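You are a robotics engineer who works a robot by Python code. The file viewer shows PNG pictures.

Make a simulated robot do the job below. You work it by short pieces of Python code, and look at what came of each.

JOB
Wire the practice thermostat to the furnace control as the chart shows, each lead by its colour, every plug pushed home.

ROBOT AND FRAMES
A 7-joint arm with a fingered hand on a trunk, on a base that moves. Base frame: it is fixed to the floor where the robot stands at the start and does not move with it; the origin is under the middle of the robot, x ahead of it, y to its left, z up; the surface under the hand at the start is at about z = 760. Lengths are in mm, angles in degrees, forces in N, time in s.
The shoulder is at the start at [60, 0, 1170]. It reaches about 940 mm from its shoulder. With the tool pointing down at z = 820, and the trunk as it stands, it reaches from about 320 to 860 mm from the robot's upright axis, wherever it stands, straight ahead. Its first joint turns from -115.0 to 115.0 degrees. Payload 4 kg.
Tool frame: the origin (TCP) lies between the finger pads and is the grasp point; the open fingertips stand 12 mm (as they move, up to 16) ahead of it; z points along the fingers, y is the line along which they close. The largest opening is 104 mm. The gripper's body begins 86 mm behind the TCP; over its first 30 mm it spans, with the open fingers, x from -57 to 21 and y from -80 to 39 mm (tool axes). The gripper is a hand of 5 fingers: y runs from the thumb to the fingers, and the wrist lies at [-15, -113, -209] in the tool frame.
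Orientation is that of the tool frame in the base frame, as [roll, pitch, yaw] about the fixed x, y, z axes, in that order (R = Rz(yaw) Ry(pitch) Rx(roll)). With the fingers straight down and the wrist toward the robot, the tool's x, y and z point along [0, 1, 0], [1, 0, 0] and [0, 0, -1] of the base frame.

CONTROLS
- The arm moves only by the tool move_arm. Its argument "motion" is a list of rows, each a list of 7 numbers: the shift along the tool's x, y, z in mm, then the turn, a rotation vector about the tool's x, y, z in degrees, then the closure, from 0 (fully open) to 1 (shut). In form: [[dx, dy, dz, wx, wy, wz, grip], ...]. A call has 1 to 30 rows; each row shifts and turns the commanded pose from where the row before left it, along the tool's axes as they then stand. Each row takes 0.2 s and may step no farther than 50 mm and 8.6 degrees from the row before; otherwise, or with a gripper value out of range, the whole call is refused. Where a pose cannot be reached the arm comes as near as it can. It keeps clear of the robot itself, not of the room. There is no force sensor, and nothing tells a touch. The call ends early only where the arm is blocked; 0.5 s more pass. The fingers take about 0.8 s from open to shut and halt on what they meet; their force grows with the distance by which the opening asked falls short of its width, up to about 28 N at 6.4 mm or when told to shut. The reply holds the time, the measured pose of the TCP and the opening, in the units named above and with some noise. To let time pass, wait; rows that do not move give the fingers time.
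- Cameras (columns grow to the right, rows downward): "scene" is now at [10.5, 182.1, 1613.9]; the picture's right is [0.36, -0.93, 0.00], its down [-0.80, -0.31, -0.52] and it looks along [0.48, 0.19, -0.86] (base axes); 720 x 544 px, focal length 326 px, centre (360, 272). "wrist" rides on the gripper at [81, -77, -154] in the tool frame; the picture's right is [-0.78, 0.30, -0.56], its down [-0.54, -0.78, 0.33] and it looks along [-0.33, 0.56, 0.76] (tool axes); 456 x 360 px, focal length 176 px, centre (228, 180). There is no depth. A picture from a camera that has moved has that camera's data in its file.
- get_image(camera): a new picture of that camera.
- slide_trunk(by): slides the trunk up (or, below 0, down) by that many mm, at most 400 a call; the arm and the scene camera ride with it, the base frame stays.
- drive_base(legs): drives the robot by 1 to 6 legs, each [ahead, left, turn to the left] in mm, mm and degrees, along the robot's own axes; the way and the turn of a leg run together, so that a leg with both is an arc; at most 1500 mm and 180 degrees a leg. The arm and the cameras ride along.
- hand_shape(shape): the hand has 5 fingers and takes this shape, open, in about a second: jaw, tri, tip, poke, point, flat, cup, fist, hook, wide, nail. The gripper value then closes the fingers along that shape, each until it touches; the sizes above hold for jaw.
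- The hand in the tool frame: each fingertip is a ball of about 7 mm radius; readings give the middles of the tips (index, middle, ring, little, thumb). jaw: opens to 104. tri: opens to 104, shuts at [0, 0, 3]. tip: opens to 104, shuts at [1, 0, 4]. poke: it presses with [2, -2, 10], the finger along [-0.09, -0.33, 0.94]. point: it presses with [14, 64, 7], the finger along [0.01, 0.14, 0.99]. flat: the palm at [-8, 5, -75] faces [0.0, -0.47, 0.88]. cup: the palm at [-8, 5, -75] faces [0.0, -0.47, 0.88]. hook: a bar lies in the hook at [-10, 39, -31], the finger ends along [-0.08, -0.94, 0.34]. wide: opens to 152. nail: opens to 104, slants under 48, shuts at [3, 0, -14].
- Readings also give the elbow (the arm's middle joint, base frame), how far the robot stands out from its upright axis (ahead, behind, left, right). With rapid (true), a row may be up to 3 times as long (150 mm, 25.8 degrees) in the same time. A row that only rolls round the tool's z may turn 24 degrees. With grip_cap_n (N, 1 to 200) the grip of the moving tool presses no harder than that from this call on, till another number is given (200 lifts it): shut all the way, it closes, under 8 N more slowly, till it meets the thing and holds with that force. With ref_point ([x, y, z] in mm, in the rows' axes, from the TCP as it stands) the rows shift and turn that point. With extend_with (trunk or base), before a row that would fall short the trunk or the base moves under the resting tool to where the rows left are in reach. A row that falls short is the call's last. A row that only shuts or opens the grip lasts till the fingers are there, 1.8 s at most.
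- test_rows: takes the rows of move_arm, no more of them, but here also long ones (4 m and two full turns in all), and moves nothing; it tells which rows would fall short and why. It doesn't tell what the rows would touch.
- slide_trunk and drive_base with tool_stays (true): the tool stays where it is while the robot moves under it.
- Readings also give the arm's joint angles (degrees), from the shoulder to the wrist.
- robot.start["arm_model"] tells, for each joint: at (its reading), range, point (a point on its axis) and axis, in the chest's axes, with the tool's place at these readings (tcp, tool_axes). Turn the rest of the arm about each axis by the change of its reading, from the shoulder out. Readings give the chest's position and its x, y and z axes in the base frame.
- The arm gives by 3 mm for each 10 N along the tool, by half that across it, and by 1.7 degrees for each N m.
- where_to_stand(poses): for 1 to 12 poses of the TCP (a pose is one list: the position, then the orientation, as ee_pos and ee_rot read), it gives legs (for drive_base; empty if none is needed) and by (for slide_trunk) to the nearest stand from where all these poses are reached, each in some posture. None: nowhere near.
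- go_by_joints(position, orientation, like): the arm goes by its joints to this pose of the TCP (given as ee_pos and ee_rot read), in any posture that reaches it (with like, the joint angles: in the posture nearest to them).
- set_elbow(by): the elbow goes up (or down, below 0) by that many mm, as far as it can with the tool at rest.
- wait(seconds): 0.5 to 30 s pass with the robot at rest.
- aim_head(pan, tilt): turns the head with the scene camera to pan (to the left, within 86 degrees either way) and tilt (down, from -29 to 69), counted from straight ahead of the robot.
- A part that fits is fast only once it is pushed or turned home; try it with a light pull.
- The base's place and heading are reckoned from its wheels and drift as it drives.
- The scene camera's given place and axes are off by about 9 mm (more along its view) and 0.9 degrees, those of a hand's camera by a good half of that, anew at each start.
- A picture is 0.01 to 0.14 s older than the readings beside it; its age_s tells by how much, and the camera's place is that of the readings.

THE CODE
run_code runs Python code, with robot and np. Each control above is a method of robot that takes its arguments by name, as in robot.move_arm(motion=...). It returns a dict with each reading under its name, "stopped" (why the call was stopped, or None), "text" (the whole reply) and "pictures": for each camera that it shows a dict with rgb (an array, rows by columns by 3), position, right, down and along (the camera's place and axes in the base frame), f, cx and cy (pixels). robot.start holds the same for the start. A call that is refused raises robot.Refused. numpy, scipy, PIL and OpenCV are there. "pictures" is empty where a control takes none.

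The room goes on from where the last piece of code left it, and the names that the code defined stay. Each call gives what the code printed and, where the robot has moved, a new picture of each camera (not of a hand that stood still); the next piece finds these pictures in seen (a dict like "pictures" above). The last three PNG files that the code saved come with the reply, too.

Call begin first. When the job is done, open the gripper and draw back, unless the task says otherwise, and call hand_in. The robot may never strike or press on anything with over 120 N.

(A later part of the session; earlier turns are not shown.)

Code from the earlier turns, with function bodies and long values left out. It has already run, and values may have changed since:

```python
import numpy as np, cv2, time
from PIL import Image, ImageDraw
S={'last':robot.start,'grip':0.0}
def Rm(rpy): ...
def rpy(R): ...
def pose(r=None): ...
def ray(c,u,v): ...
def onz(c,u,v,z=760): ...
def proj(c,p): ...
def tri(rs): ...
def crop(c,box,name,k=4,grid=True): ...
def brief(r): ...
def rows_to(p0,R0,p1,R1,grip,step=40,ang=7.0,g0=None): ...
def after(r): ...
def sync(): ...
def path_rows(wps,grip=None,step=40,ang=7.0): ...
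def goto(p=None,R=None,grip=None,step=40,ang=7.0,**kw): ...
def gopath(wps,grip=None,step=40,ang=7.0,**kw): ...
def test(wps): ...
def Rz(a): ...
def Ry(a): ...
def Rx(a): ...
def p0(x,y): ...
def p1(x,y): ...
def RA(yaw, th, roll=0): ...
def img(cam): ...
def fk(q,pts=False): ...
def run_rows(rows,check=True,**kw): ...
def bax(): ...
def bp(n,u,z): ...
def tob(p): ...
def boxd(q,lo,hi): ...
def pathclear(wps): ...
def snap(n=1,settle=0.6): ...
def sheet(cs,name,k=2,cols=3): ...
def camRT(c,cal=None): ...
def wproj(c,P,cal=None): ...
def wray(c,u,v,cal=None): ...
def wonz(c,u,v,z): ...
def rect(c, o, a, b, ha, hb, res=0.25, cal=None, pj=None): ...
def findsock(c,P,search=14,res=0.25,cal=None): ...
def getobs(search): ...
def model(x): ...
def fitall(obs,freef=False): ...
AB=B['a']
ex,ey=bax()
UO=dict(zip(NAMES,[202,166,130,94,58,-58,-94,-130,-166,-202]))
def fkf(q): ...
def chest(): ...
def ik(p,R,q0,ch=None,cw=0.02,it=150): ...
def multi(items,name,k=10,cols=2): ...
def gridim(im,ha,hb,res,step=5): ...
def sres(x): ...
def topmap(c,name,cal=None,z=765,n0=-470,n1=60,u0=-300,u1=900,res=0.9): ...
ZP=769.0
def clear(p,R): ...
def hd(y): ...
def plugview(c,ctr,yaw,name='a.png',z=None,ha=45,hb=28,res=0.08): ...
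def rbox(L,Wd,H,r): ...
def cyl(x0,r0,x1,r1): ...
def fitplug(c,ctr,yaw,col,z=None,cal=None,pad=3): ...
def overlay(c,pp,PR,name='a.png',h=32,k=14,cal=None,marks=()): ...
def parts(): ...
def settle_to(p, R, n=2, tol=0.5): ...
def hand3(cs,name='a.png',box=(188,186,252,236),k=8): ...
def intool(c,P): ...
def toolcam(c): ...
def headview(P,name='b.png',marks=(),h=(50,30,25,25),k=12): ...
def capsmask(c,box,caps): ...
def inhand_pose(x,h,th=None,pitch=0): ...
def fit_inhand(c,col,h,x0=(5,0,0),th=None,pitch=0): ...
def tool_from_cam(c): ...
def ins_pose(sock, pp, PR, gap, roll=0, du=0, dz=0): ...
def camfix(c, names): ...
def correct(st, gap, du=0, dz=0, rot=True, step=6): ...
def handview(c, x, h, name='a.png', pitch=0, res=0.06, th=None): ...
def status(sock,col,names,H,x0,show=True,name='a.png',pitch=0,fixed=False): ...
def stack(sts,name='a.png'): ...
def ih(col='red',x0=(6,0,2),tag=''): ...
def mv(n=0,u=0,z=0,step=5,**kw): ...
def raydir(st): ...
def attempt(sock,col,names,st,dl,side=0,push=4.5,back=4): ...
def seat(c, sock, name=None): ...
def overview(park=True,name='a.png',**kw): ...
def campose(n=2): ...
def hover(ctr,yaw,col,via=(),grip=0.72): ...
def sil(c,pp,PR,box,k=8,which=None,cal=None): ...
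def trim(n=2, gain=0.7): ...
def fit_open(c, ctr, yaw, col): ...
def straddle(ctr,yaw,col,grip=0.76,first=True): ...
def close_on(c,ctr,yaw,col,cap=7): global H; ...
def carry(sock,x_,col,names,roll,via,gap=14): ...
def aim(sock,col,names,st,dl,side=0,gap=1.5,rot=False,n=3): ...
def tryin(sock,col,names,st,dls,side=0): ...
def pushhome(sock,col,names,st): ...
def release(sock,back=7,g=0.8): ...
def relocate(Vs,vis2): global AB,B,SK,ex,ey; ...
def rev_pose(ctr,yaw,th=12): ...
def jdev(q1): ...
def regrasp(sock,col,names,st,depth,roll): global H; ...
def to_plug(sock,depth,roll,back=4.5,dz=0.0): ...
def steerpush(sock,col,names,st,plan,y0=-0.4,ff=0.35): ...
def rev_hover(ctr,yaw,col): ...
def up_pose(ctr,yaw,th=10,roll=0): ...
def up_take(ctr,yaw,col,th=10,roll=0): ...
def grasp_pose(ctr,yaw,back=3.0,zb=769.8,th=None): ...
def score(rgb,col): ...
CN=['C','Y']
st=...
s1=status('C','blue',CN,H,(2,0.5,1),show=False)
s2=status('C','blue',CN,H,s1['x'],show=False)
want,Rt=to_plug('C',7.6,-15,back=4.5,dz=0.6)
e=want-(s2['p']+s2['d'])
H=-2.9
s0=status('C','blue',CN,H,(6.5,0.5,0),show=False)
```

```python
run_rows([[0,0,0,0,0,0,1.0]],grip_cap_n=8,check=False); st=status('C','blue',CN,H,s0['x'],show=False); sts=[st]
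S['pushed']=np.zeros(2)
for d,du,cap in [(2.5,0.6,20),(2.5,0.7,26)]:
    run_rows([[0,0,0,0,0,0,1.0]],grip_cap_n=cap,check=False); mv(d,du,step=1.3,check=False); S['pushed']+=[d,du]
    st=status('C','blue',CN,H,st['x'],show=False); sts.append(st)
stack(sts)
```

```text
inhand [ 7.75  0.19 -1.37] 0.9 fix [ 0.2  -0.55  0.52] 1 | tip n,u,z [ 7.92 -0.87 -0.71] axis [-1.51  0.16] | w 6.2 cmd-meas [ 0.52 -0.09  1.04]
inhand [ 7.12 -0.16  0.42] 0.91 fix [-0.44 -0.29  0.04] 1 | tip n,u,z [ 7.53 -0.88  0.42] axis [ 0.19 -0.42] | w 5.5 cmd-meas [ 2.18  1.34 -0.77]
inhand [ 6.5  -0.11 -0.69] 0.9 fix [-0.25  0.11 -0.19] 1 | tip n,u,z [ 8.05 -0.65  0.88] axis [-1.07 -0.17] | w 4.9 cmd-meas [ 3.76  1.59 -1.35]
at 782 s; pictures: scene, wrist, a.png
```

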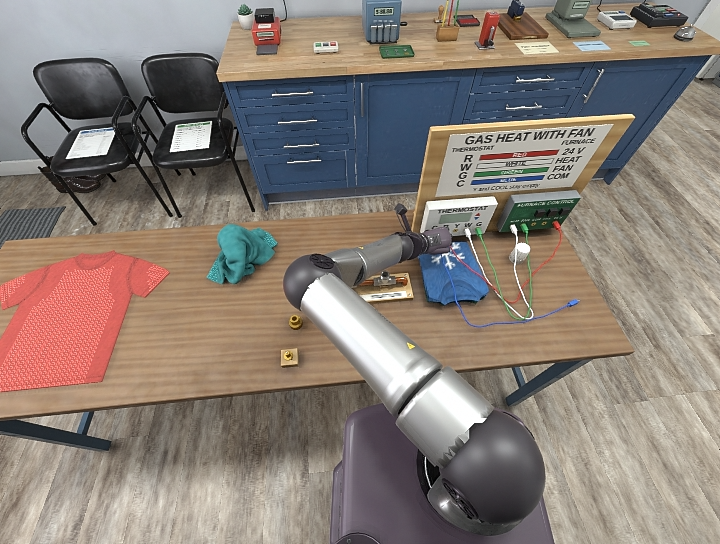

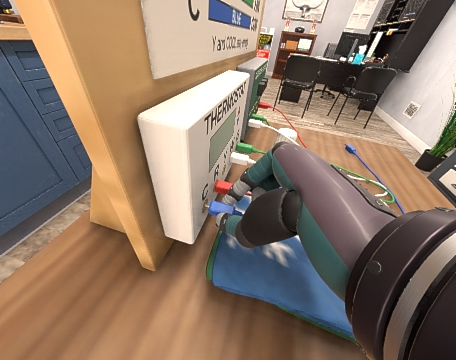

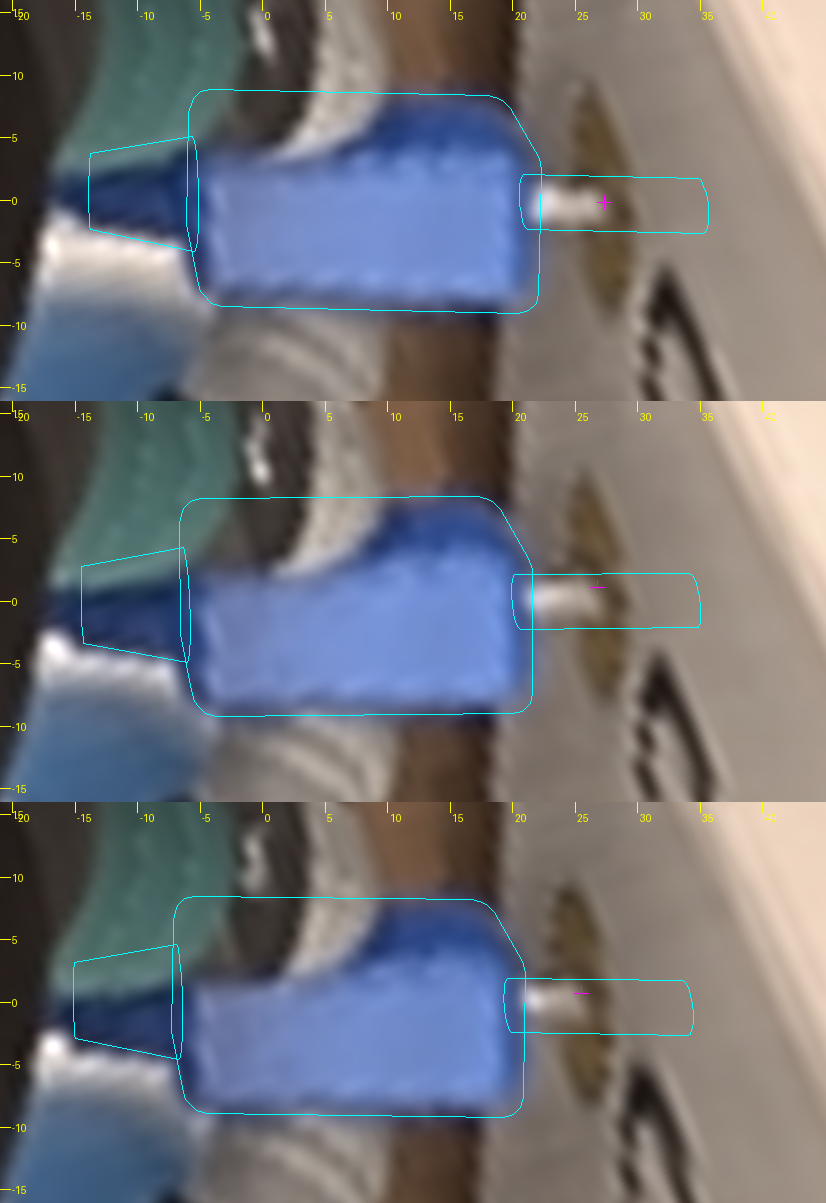

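```python
sts=[]
for d,du,dz,cap in [(1.5,1.9,-0.6,28),(2.5,0.8,-0.3,28)]:
    run_rows([[0,0,0,0,0,0,1.0]],grip_cap_n=cap,check=False); mv(d,du,dz,step=1.3,check=False); S['pushed']+=[d,du]
    st=status('C','blue',CN,H,st['x'],show=False); sts.append(st)
stack(sts); print(S['pushed'])
```

```text
inhand [ 6.38 -0.57 -0.3 ] 0.9 fix [-0.09 -0.19  0.11] 1 | tip n,u,z [ 8.58 -0.01  1.03] axis [-0.67 -0.36] | w 4.4 cmd-meas [ 4.73  2.29 -1.78]
inhand [ 6.51 -0.93 -4.15] 0.93 fix [0. 0. 0.] 0 | tip n,u,z [12.43 -1.14  0.79] axis [-4.47  0.68] | w 4.4 cmd-meas [ 3.53  2.23 -1.37]
[9. 4.]
at 785 s; pictures: scene, wrist, a.png
```

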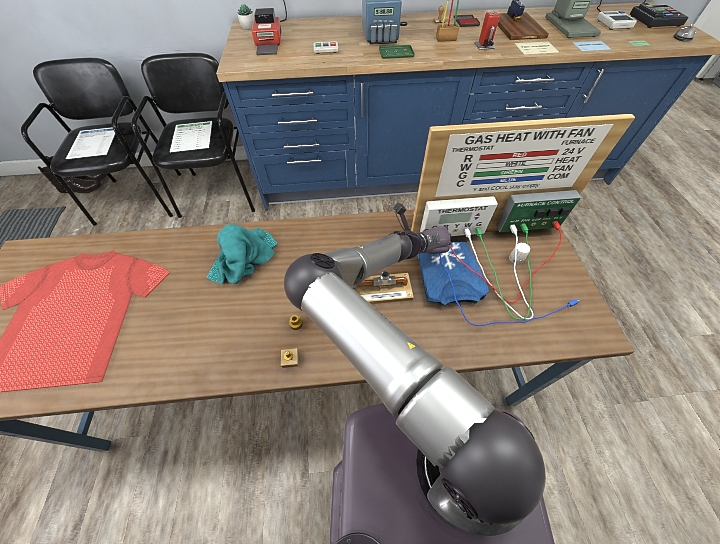

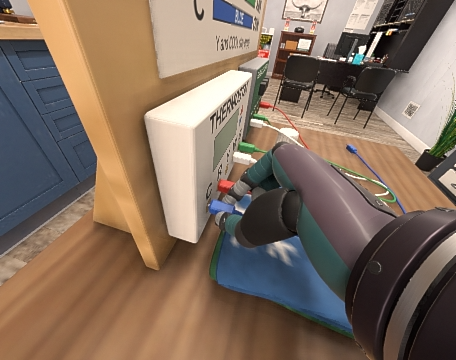

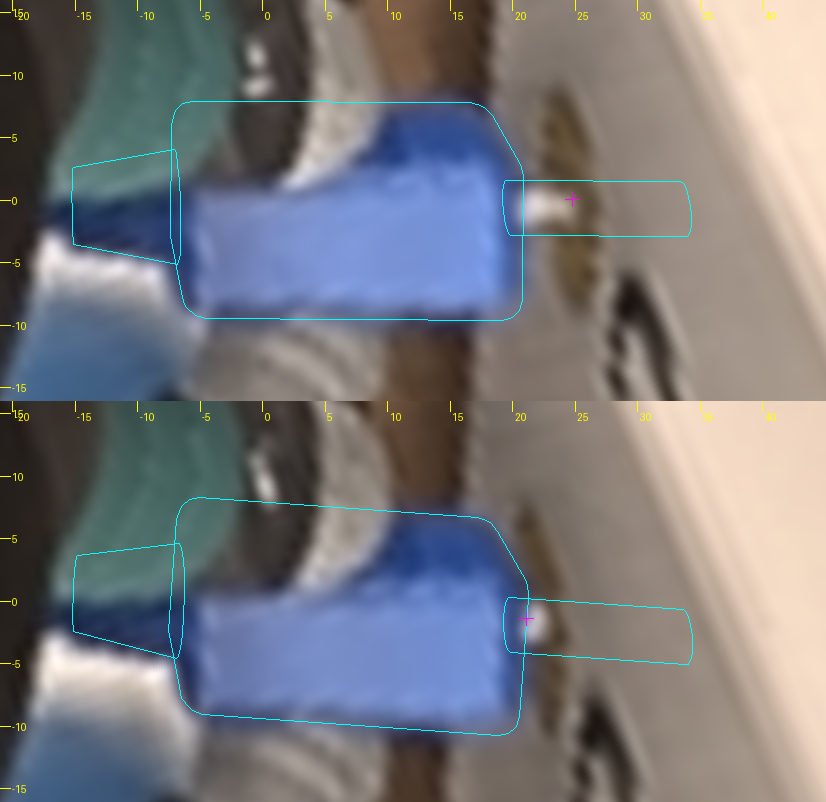

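```python
sts=[]
for d,du in [(2.5,-0.3),(2.5,0.3),(1.5,0.3)]:
    mv(d,du,step=1.3,check=False); S['pushed']+=[d,du]
    st=status('C','blue',CN,H,st['x'],show=False); sts.append(st)
stack(sts[-2:]); print(S['pushed'])
```

```text
inhand [ 6.52 -0.97 -3.91] 0.93 fix [0. 0. 0.] 0 | tip n,u,z [13.55 -1.35 -0.34] axis [-4.13  0.65] | w 4.5 cmd-meas [ 4.95  2.27 -0.23]
inhand [ 5.75 -0.47 -4.01] 0.93 fix [0. 0. 0.] 0 | tip n,u,z [13.6  -1.14  0.56] axis [-4.4   0.68] | w 4.5 cmd-meas [ 6.62  2.71 -1.25]
inhand [ 5.49 -0.54 -3.35] 0.94 fix [0. 0. 0.] 0 | tip n,u,z [13.59 -0.91  0.46] axis [-3.85  0.5 ] | w 4.5 cmd-meas [ 7.89  2.96 -1.21]
[15.5  4.3]
at 789 s; pictures: scene, wrist, a.png
```

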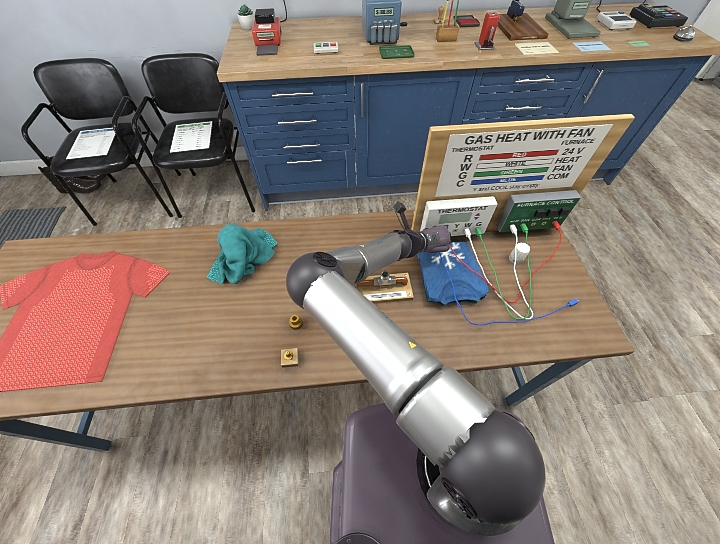

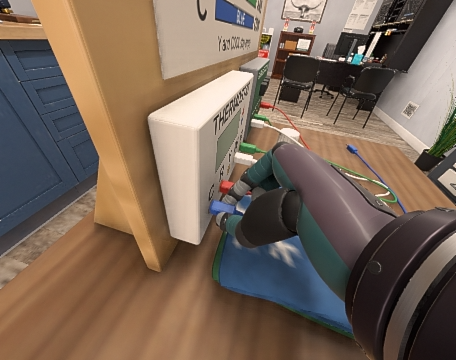

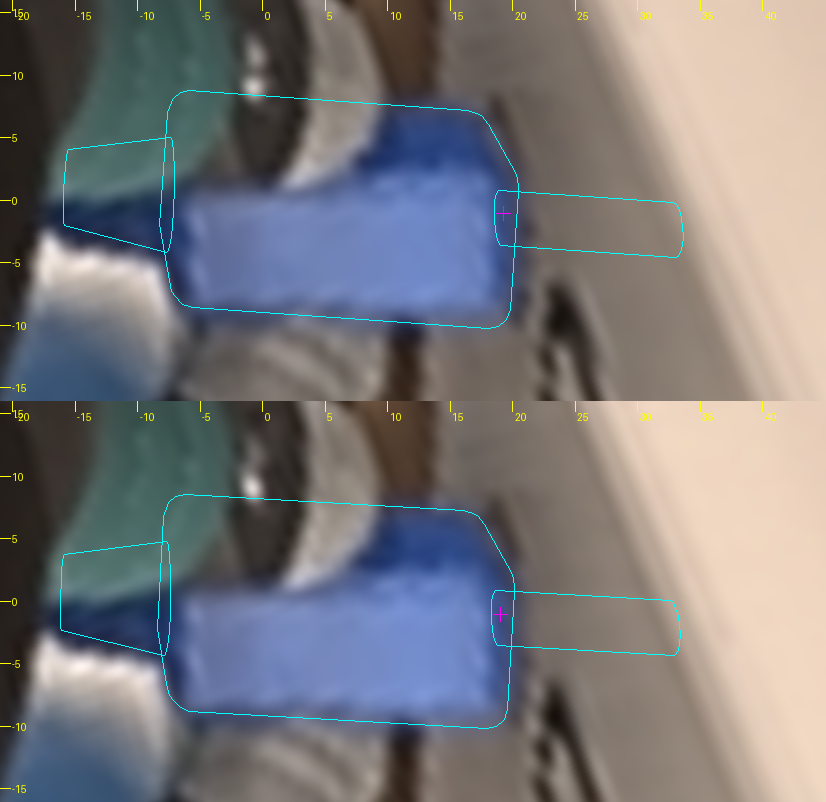

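```python
mv(-8.5,-3.8,0.9,step=2,check=False); c=release('C',back=0.01,g=0.83)
v=[(bp(-130,202,940),RA(AB,35,-10)),(bp(-240,200,1060),RA(AB,30,0))]; print(pathclear(v),test(v)['text'].split('\n')[0])
r=gopath(v); brief(r)
tp,tR=bp(-240,200,1080),RA(-10,30)
q,e,m=ik(tp,tR,[20,20,30,115,100,-60,0]); print(q.round(),e,m,jdev(q))
```

```text
{'board': 79, 'units': 52, 'shirt': 51, 'cap': 213, 'valve': 104, 'vhead': 96, 'cloth': 335, 'pipe': 63, 'brass': 276, 'table': 89} every row is in reach
t 797.4 pos [458.5, 209.5, 1059.1] rot [180.0, -30.2, 6.6] w 18.3 stop None 
  J [-60.4, 30.8, -71.0, 128.4, -33.5, 9.4, 126.3] elbow [116.7, 466.8, 1465.1]
[ 39.  22.  51. 121. 103. -64. -12.] 3.5832132585992724e-13 31.256472570624283 [[-242.  200. 1059.]
 [-203.  253. 1018.]
 [-164.  280. 1019.]
 [-138.  269. 1043.]
 [-141.  234. 1068.]
 [-177.  202. 1079.]
 [-240.  200. 1080.]]
at 797 s; pictures: scene, wrist, b.png
```

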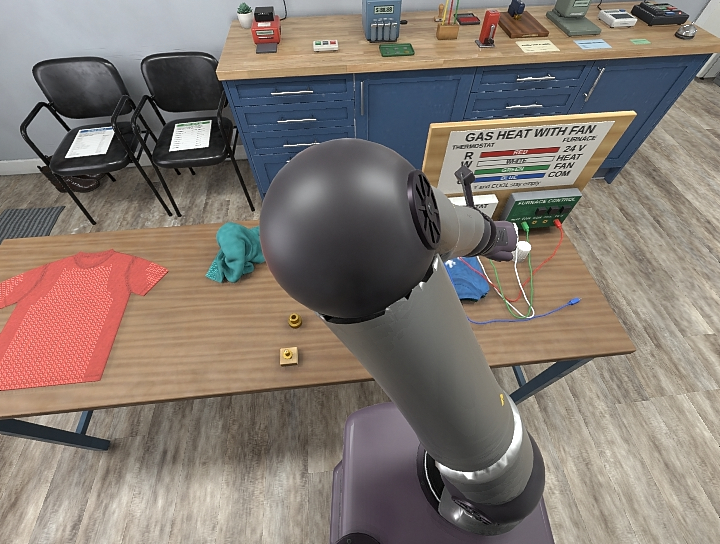

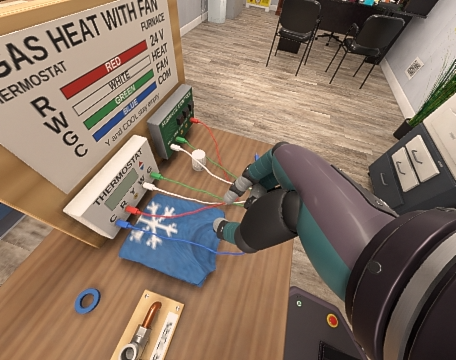

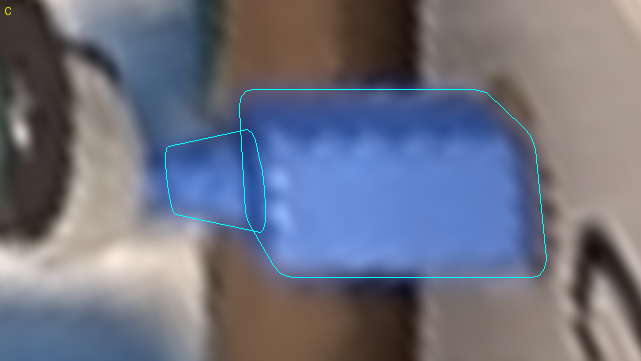

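```python
r=goto(bp(-285,200,1100)); tp,tR=bp(-290,200,1110),RA(-10,30)
q,e,m=ik(tp,tR,[20,20,30,115,100,-60,0]); print(q.round(),m,jdev(q)[:,0].max())
r=after(robot.go_by_joints(position=list(tp),orientation=list(rpy(tR)),like=[float(a) for a in q])); brief(r)
r=after(robot.drive_base(legs=[[25,-280,0]])); brief(r); print(r['robot x, y, heading']); sync(); trim()
views=[(bp(-110,-60,925),RA(AB,40,-10)),(bp(-100,-150,915),RA(40,30,-25)),(bp(-100,-210,900),RA(AB,35,-20)),(bp(-100,60,925),RA(45,30,-20)),(bp(-110,-20,925),RA(20,35,10))]
pc=pathclear(views); t=test(views)['text'].split('\n')[0]; print(pc,t); assert t.startswith('every') and min(pc.values())>40
V3=[]
for v in views:
    r=goto(*v); V3.append(snap(3))
brief(r)
ims=[rect(c,bp(0,0,828),-ey,[0,0,-1],245,26,0.5) for c in V3]
im=Image.fromarray(np.vstack(ims)); d=ImageDraw.Draw(im)
for i in range(len(V3)):
    for u in UO.values():
        X=(245-u)/0.5;Y=i*ims[0].shape[0]+28.6/0.5; d.line([X-8,Y,X+8,Y],fill=(255,0,255)); d.line([X,Y-8,X,Y+8],fill=(255,0,255))
im.save('a.png')
```

```text
[ 43.   5.  50. 128. 115. -55. -21.] 23.24395045114458 -180.0
t 804.0 pos [408.6, 203.6, 1109.5] rot [179.8, -30.1, -9.7] w 18.3 stop None 
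  J [40.3, 4.9, 47.1, 128.0, 115.0, -54.1, -20.4] elbow [55.0, 292.3, 1515.9]
t 806.4 pos [431.4, -84.0, 1110.2] rot [179.7, -30.1, -10.1] w 18.3 stop None 
  J [40.3, 5.0, 47.1, 127.9, 114.9, -54.2, -20.3] elbow [73.7, 3.2, 1512.3]
[-8.1, 25.1, -0.2]
{'board': 105, 'units': 78, 'shirt': 106, 'cap': 73, 'valve': 250, 'vhead': 319, 'cloth': 558, 'pipe': 225, 'brass': 499, 'table': 119} every row is in reach
t 819.3 pos [612.8, 6.5, 926.3] rot [-167.9, -34.5, 13.3] w 18.3 stop None 
  J [23.2, 49.5, 31.7, 108.3, 62.7, -37.8, 2.7] elbow [294.3, -80.4, 1391.9]
at 820 s; pictures: scene, wrist, a.png
```

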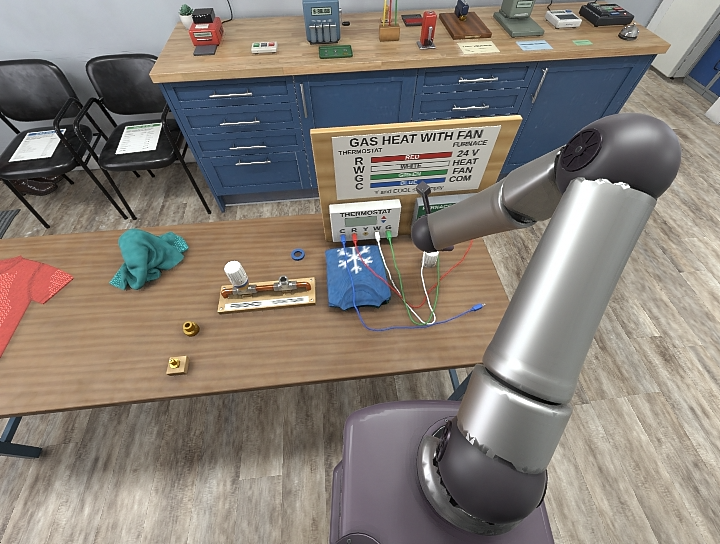

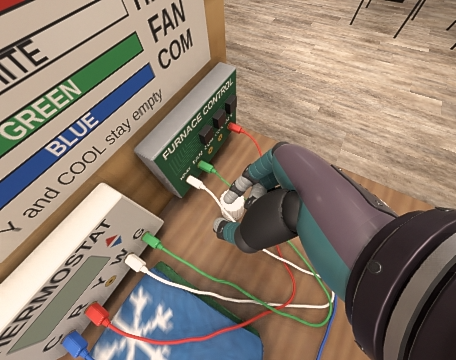

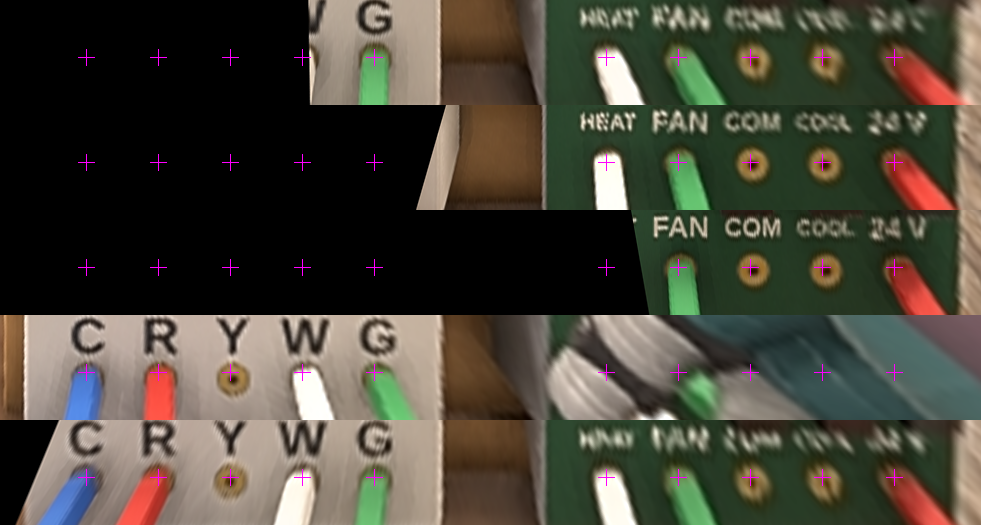

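```python
import inspect
try:
    print(relocate(V3,{0:['COM','COOL'],1:['COM','COOL'],2:['COM','COOL'],3:['Y'],4:['Y','COM','COOL']}))
except Exception as e:
    import traceback; traceback.print_exc()
```

```text
10 [719.66  36.98 824.57   6.56] 0.38640671887958133
10 [719.54  37.06 824.8    6.54] 0.431818379710839
None
at 820 s; pictures: none, as the robot has not moved
```

```python
im=img('scene')
print(type(im))
try:
    overview()
except Exception as e:
    print(e)
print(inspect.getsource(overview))
```

```text
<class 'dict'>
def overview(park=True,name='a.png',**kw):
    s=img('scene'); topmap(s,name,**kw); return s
at 820 s; pictures: a.png
```

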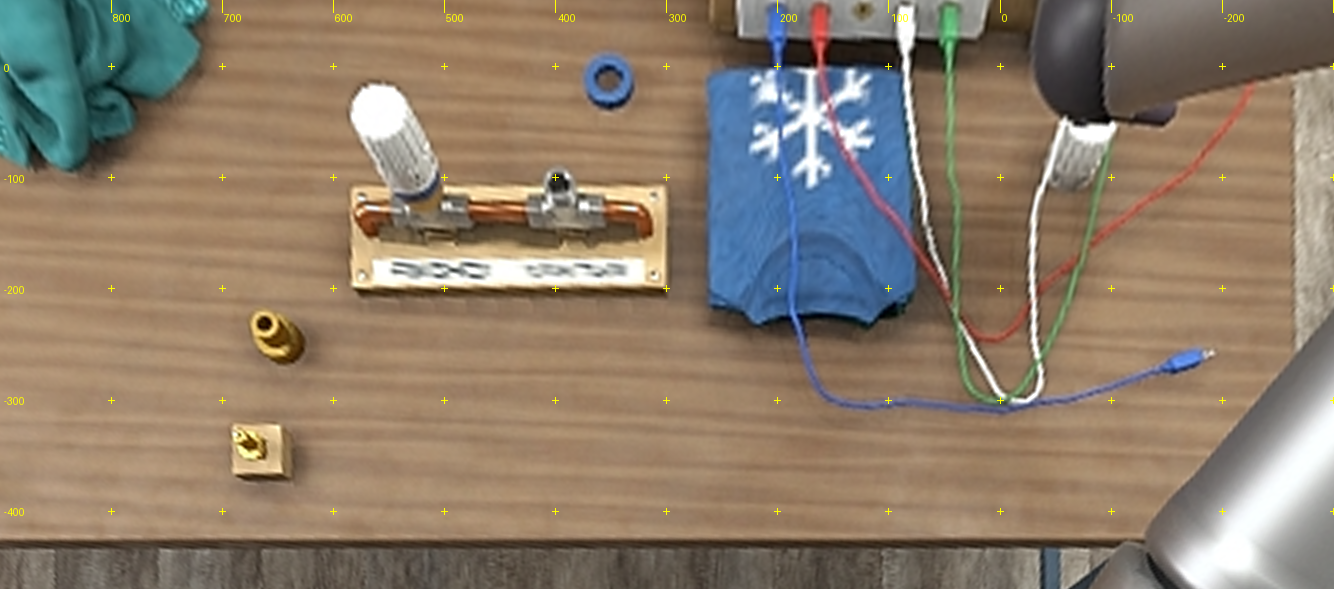

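```python
S['which']=(0,1)
gp,gR=grasp_pose(bp(-262,-168,ZP),AB-73)
via=[(bp(-180,-90,930),RA(-30,35,5))]
hp=gp+[0,0,22]-hd(AB-73)*28+hd(AB-73+90)*8
v=via+[(hp+[0,0,50],gR),(hp,gR),(gp,gR)]
print(pathclear(v)); print(test(v)['text'])
```

```text
{'board': 128, 'units': 101, 'shirt': 97, 'cap': 86, 'valve': 270, 'vhead': 392, 'cloth': 635, 'pipe': 249, 'brass': 566, 'table': -2}
every row is in reach
fingertips at the last pose, as now bent (base frame): [[462.0, -163.0, 769.0], [466.0, -121.0, 807.0], [462.0, -104.0, 803.0], [457.0, -91.0, 802.0], [492.0, -149.0, 770.0]]
at 820 s; pictures: scene, wrist
```

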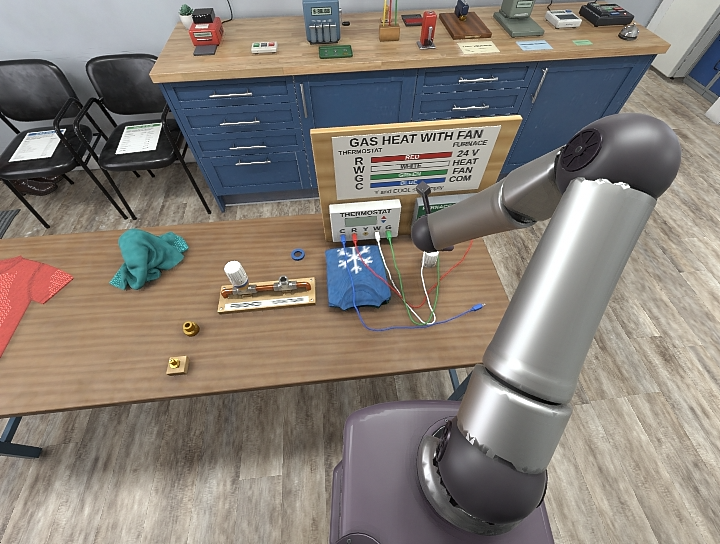

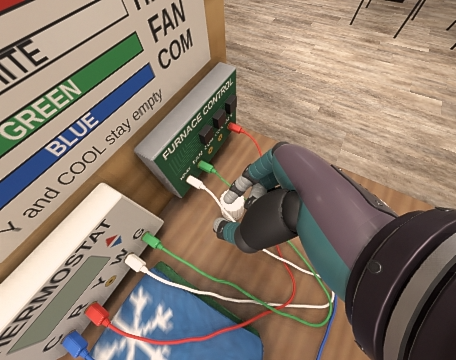

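```python
c,ctr,yaw=hover(bp(-262,-168,ZP),AB-73,'blue',via=via); trim(); brief(S['last'])
overlay(c,ctr,Rz(yaw),h=50,k=7)
```

```text
{'board': 128, 'units': 101, 'shirt': 97, 'cap': 93, 'valve': 270, 'vhead': 392, 'cloth': 635, 'pipe': 249, 'brass': 566, 'table': 20}
every row is in reach
plug [ 474.51 -157.18  769.  ] [-265.56 -165.08  769.  ] -67.6 0.85
t 825.7 pos [473.7, -124.7, 793.9] rot [-179.9, -35.0, -66.3] w 27.7 stop None 
  J [15.2, 74.7, 24.1, 85.5, 111.4, -77.9, 36.8] elbow [381.4, -68.6, 1258.4]
at 826 s; pictures: scene, wrist, a.png
```

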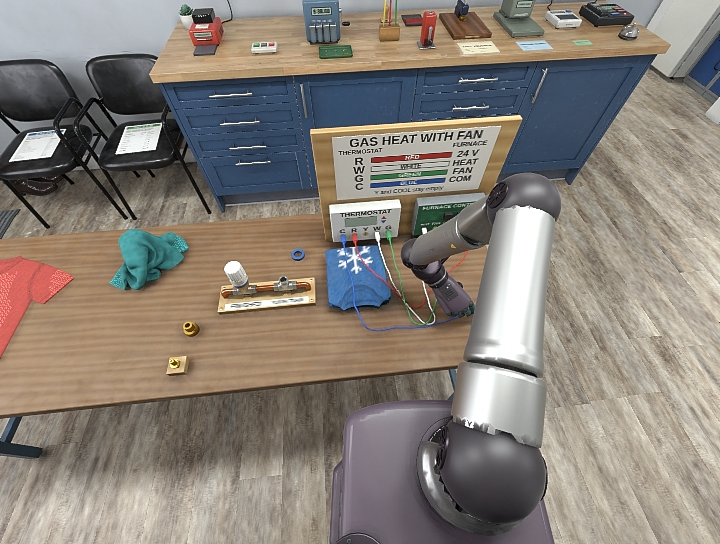

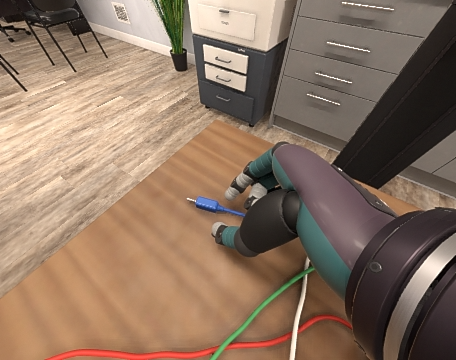

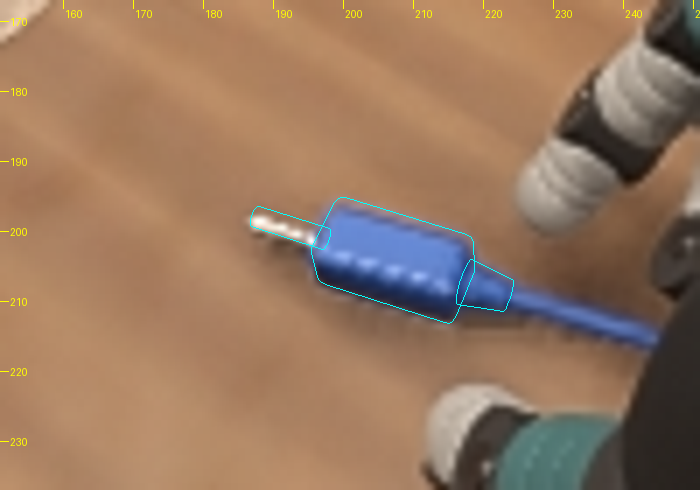

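```python
c,ctr,yaw=straddle(ctr,yaw,'blue'); brief(S['last'])
```

```text
plug [ 474.22 -156.99  769.  ] -65.3 0.92 hand off [-0.92 -1.25  0.78]
t 827.4 pos [471.6, -153.1, 778.9] rot [180.0, -34.9, -67.7] w 24.1 stop None 
  J [17.4, 76.5, 22.4, 83.5, 110.4, -76.4, 35.3] elbow [375.4, -80.3, 1247.4]
at 827 s; pictures: scene, wrist, a.png
```

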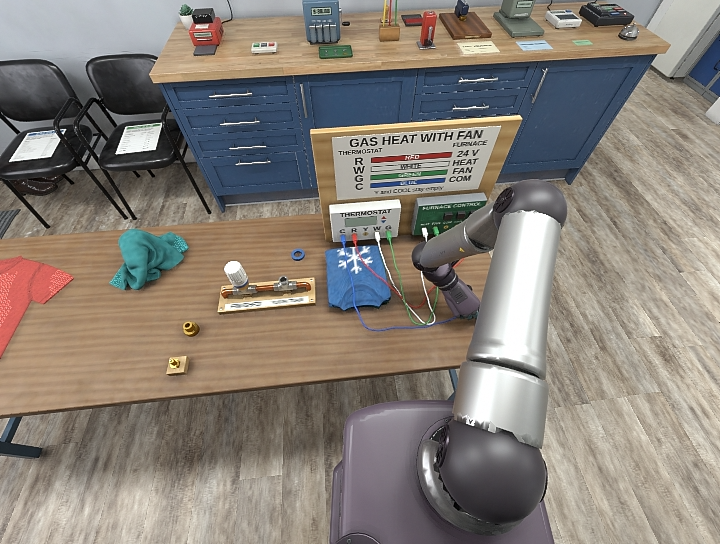

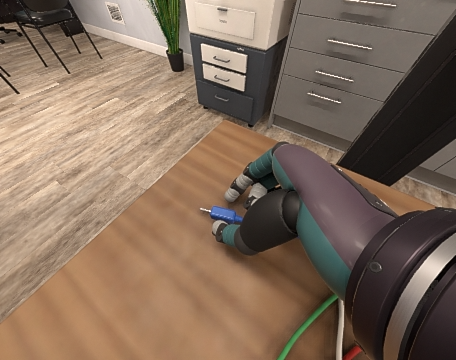

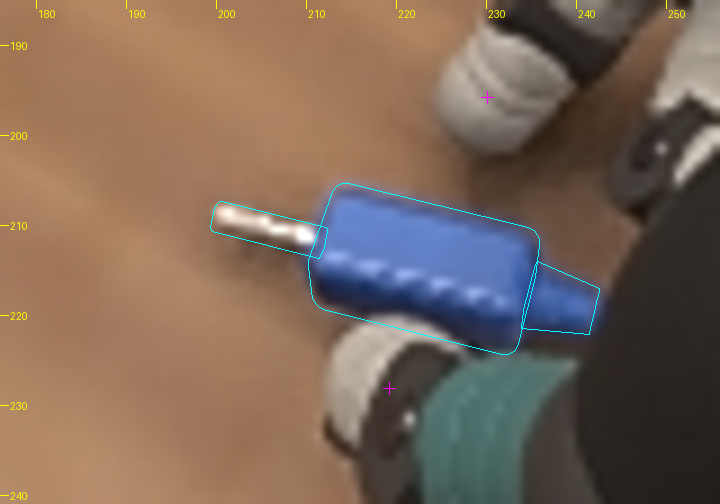

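```python
x_=close_on(c,ctr,yaw,'blue'); brief(S['last'])
```

```text
z [773.2 772.7 772.3] H -3.73 closed [5.41 1.38 0.16] 0.88 w 8.8 [0.4 9.3 3.9] [  0.8 -13.6   3.1]
lifted [ 5.66  1.52 -2.23] 0.88 w 8.7 [0.4 9.3 3.9] [  0.8 -13.6   3.1]
t 833.9 pos [470.7, -152.8, 807.6] rot [179.9, -34.8, -65.5] w 8.7 stop None 
  J [17.9, 72.0, 23.0, 87.8, 110.0, -76.6, 34.4] elbow [367.5, -81.5, 1274.7]
at 834 s; pictures: scene, wrist, a.png
```

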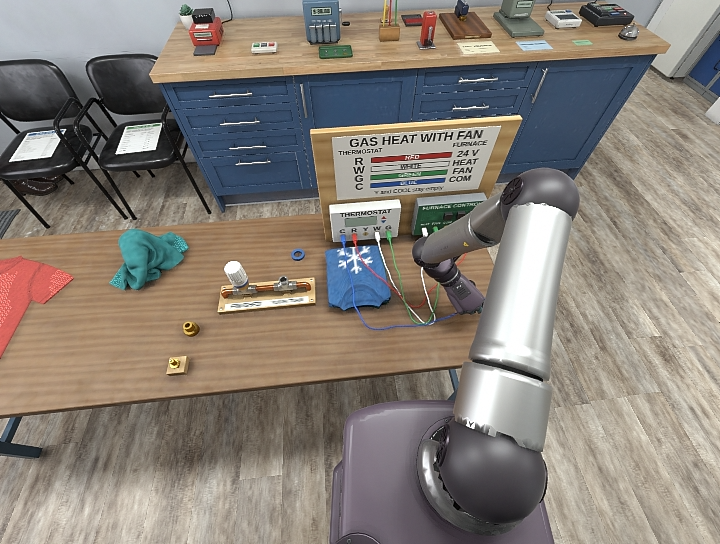

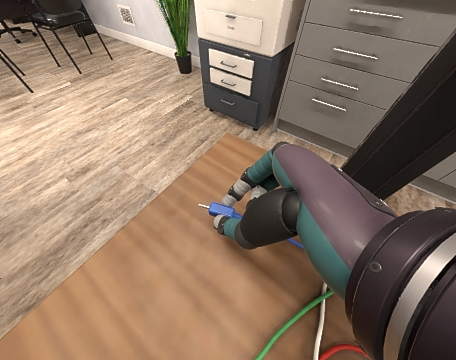

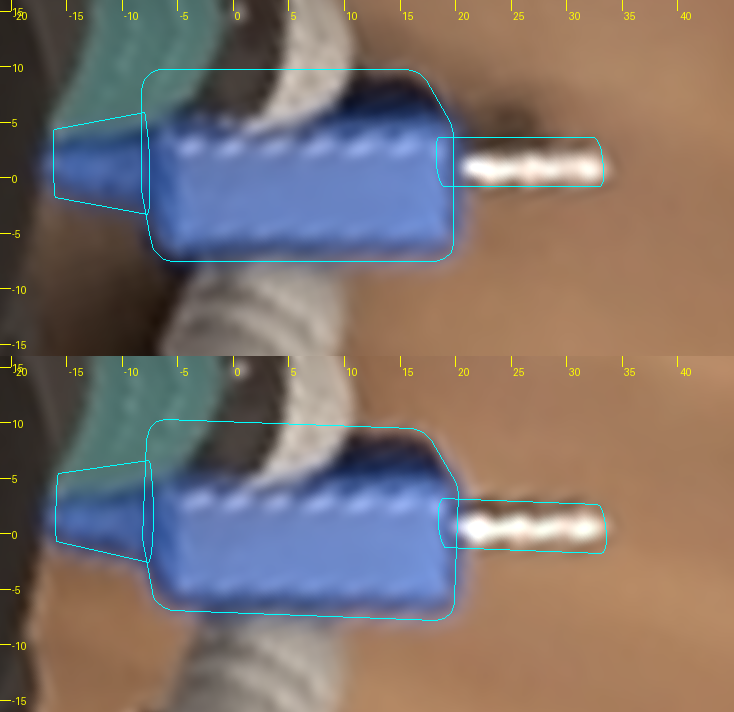

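```python
st=carry('COM',x_,'blue',['COM','COOL'],roll=-8,via=[(bp(-235,-195,860),RA(-45,35)),(bp(-130,-205,872),RA(0,35,-5)),(bp(-80,-160,872),RA(AB,35,-5))],gap=10)
```

```text
{'board': 58, 'units': 31, 'shirt': 132, 'cap': 23, 'valve': 302, 'vhead': 429, 'cloth': 672, 'pipe': 281, 'brass': 596, 'table': 42} every row is in reach
t 840.1 pos [691.3, -98.5, 827.9] rot [170.3, -34.4, 14.0] w 9.5 stop None 
  J [11.7, 71.0, 15.5, 83.5, 60.3, -49.9, 6.4] elbow [376.3, -44.9, 1281.4]
inhand [ 6.37  0.93 -4.57] 0.91 fix [-0.35  0.16 -0.08] 2 | tip n,u,z [-10.81  -2.08  -0.08] axis [-2.6   0.39] | w 9.5 cmd-meas [1.19 0.46 0.27]
at 841 s; pictures: scene, wrist, a.png
```

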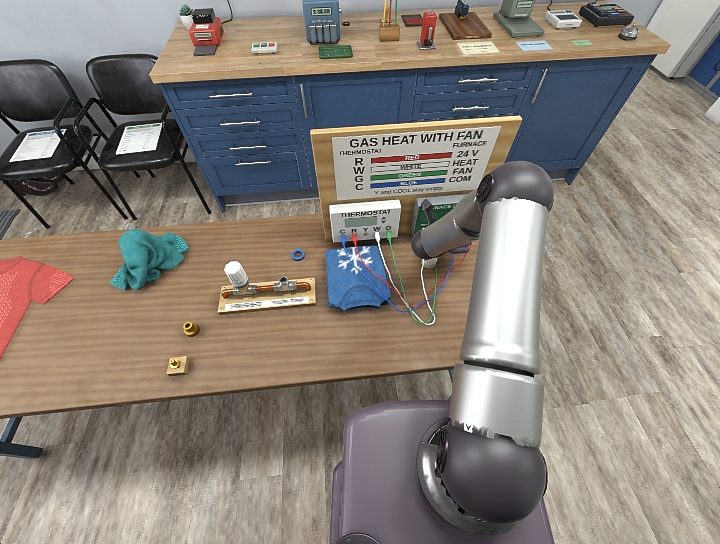

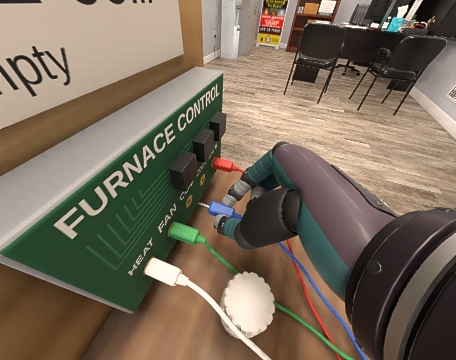

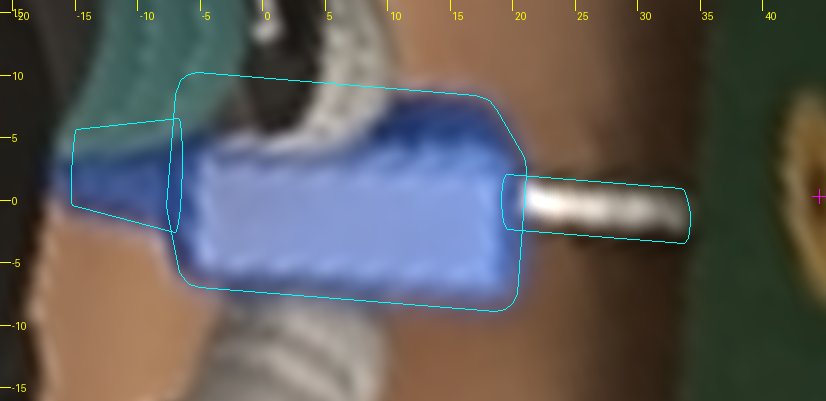

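```python
sock,col,names='COM','blue',['COM','COOL']
st=aim(sock,col,names,st,1.3,gap=6,rot=True,n=1); s0=st
st=status(sock,col,names,H,st['x'],show=False)
stack([s0,st])
c=snap(3); Image.fromarray(cv2.resize(c['rgb'][150:270,150:300].astype(np.uint8),None,fx=7,fy=7,interpolation=cv2.INTER_CUBIC)).save('b.png')
```

```text
inhand [ 6.46  0.94 -5.03] 0.91 fix [ 0.1  -0.26  0.29] 2 | tip n,u,z [-5.73 -0.26  0.41] axis [-0.27 -0.22] | w 9.5 cmd-meas [1.39 0.87 1.2 ]
inhand [ 6.44  0.89 -4.99] 0.91 fix [ 0.1  -0.26  0.29] 2 | tip n,u,z [-5.73 -0.18  0.41] axis [-0.23 -0.22] | w 9.5 cmd-meas [1.38 0.76 1.2 ]
at 843 s; pictures: scene, wrist, a.png, b.png
```

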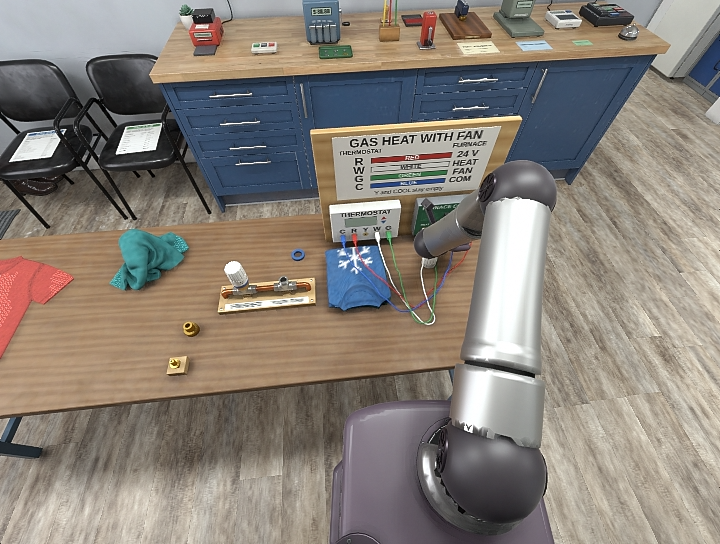

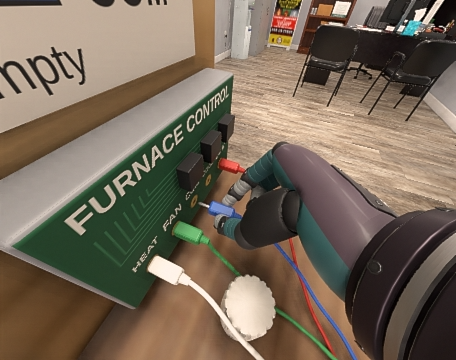

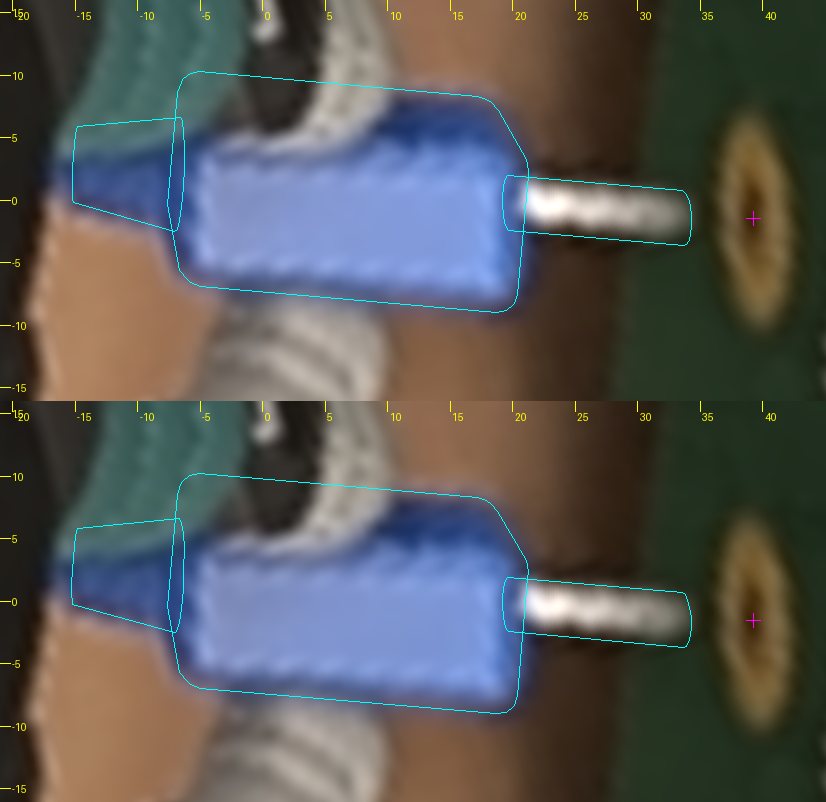

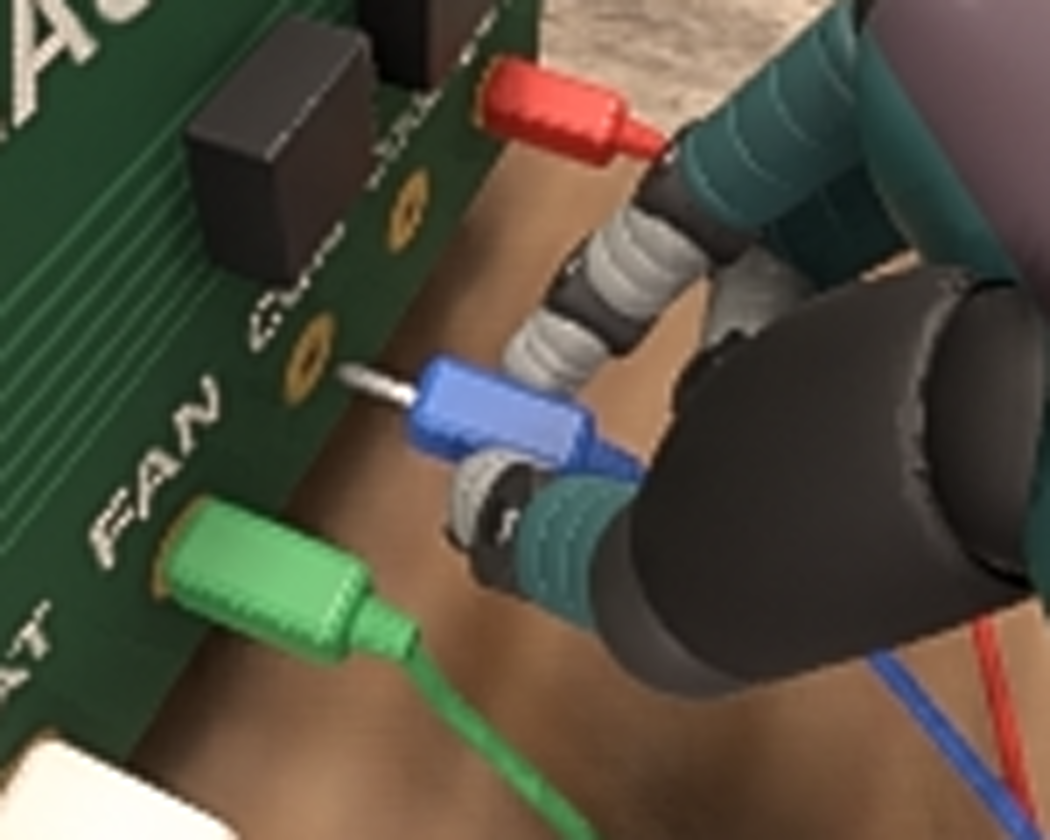

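```python
st=tryin(sock,col,names,st,[1.3,2.7,-0.1])
```

```text
inhand [ 6.4   0.85 -5.36] 0.91 fix [ 0.39  0.73 -0.14] 2 | tip n,u,z [-1.77  0.89  2.4 ] axis [-0.55 -0.16] | w 9.5 cmd-meas [ 1.52  1.29 -0.49]
inhand [ 6.4   0.84 -5.36] 0.91 fix [-1.02  0.05 -0.46] 2 | tip n,u,z [-1.78  1.29  0.73] axis [-0.5 -0. ] | w 9.5 cmd-meas [-0.17  0.19 -0.33]
inhand [ 6.44  1.09 -5.68] 0.91 fix [-0.45 -0.46  0.06] 2 | tip n,u,z [-2.23  1.09  1.4 ] axis [-0.78  0.02] | w 9.2 cmd-meas [ 0.58 -0.68 -0.14]
inhand [ 3.44  1.86 -6.18] 0.94 fix [-0.56  0.44 -0.53] 2 | tip n,u,z [ 0.62 -0.04 -0.01] axis [-1.44 -0.  ] | w 7.3 cmd-meas [0.1  1.54 0.6 ]
== try 1.3 depth 0.62
inhand [ 3.57  2.04 -7.17] 0.95 fix [-1.06  0.04 -0.54] 2 | tip n,u,z [-4.69  0.34  1.23] axis [-2.35  0.17] | w 7.3 cmd-meas [-0.54  0.58 -0.6 ]
inhand [ 3.58  1.99 -7.74] 0.95 fix [-0.7   0.25 -0.4 ] 2 | tip n,u,z [-2.58  0.74  0.94] axis [-2.85  0.28] | w 7.3 cmd-meas [0.42 1.14 0.97]
inhand [ 3.61  2.03 -7.72] 0.95 fix [-0.56 -0.19 -0.15] 2 | tip n,u,z [-1.99  1.64  4.02] axis [-2.86  0.29] | w 7.3 cmd-meas [ 0.54  0.51 -0.5 ]
inhand [  4.08   2.66 -11.69] 0.89 fix [-0.14 -0.   -0.  ] 2 | tip n,u,z [-1.9   0.29  2.17] axis [-6.68  0.8 ] | w 5.5 cmd-meas [ 1.13  0.62 -0.07]
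inhand [ 0.62  3.62 -9.08] 0.84 fix [ 0.04 -0.26  0.2 ] 2 | tip n,u,z [-0.2   2.47  1.07] axis [-4.21  0.38] | w 5.4 cmd-meas [ 1.28 -0.02  0.95]
== try 2.7 depth -0.2
inhand [  0.94   3.52 -11.02] 0.88 fix [-0.99 -0.02 -0.3 ] 2 | tip n,u,z [-5.93  1.36  1.95] axis [-6.05  0.72] | w 5.4 cmd-meas [ 0.76  0.5  -0.27]
inhand [  0.92   3.61 -11.26] 0.86 fix [ 0.61  0.81 -0.17] 2 | tip n,u,z [-1.17 -0.82 -1.04] axis [-6.35  0.76] | w 5.3 cmd-meas [1.57 1.86 0.83]
inhand [  0.98   3.61 -11.14] 0.88 fix [-0.76 -0.45 -0.19] 2 | tip n,u,z [-2.24  0.8   1.2 ] axis [-6.24  0.66] | w 5.3 cmd-meas [ 0.36 -0.03 -0.53]
inhand [ 0.4   3.71 -7.81] 0.89 fix [-0.6  -0.19 -0.12] 2 | tip n,u,z [-2.91  0.58 -1.13] axis [-2.99  0.2 ] | w 5.1 cmd-meas [1.   1.18 0.36]
inhand [ 0.21  3.63 -7.76] 0.89 fix [-0.51  0.73 -0.44] 2 | tip n,u,z [ 2.19  0.43 -2.09] axis [-2.92  0.17] | w 5.1 cmd-meas [2.02 2.17 1.01]
== try -0.1 depth 2.19
at 862 s; pictures: scene, wrist, a.png
```

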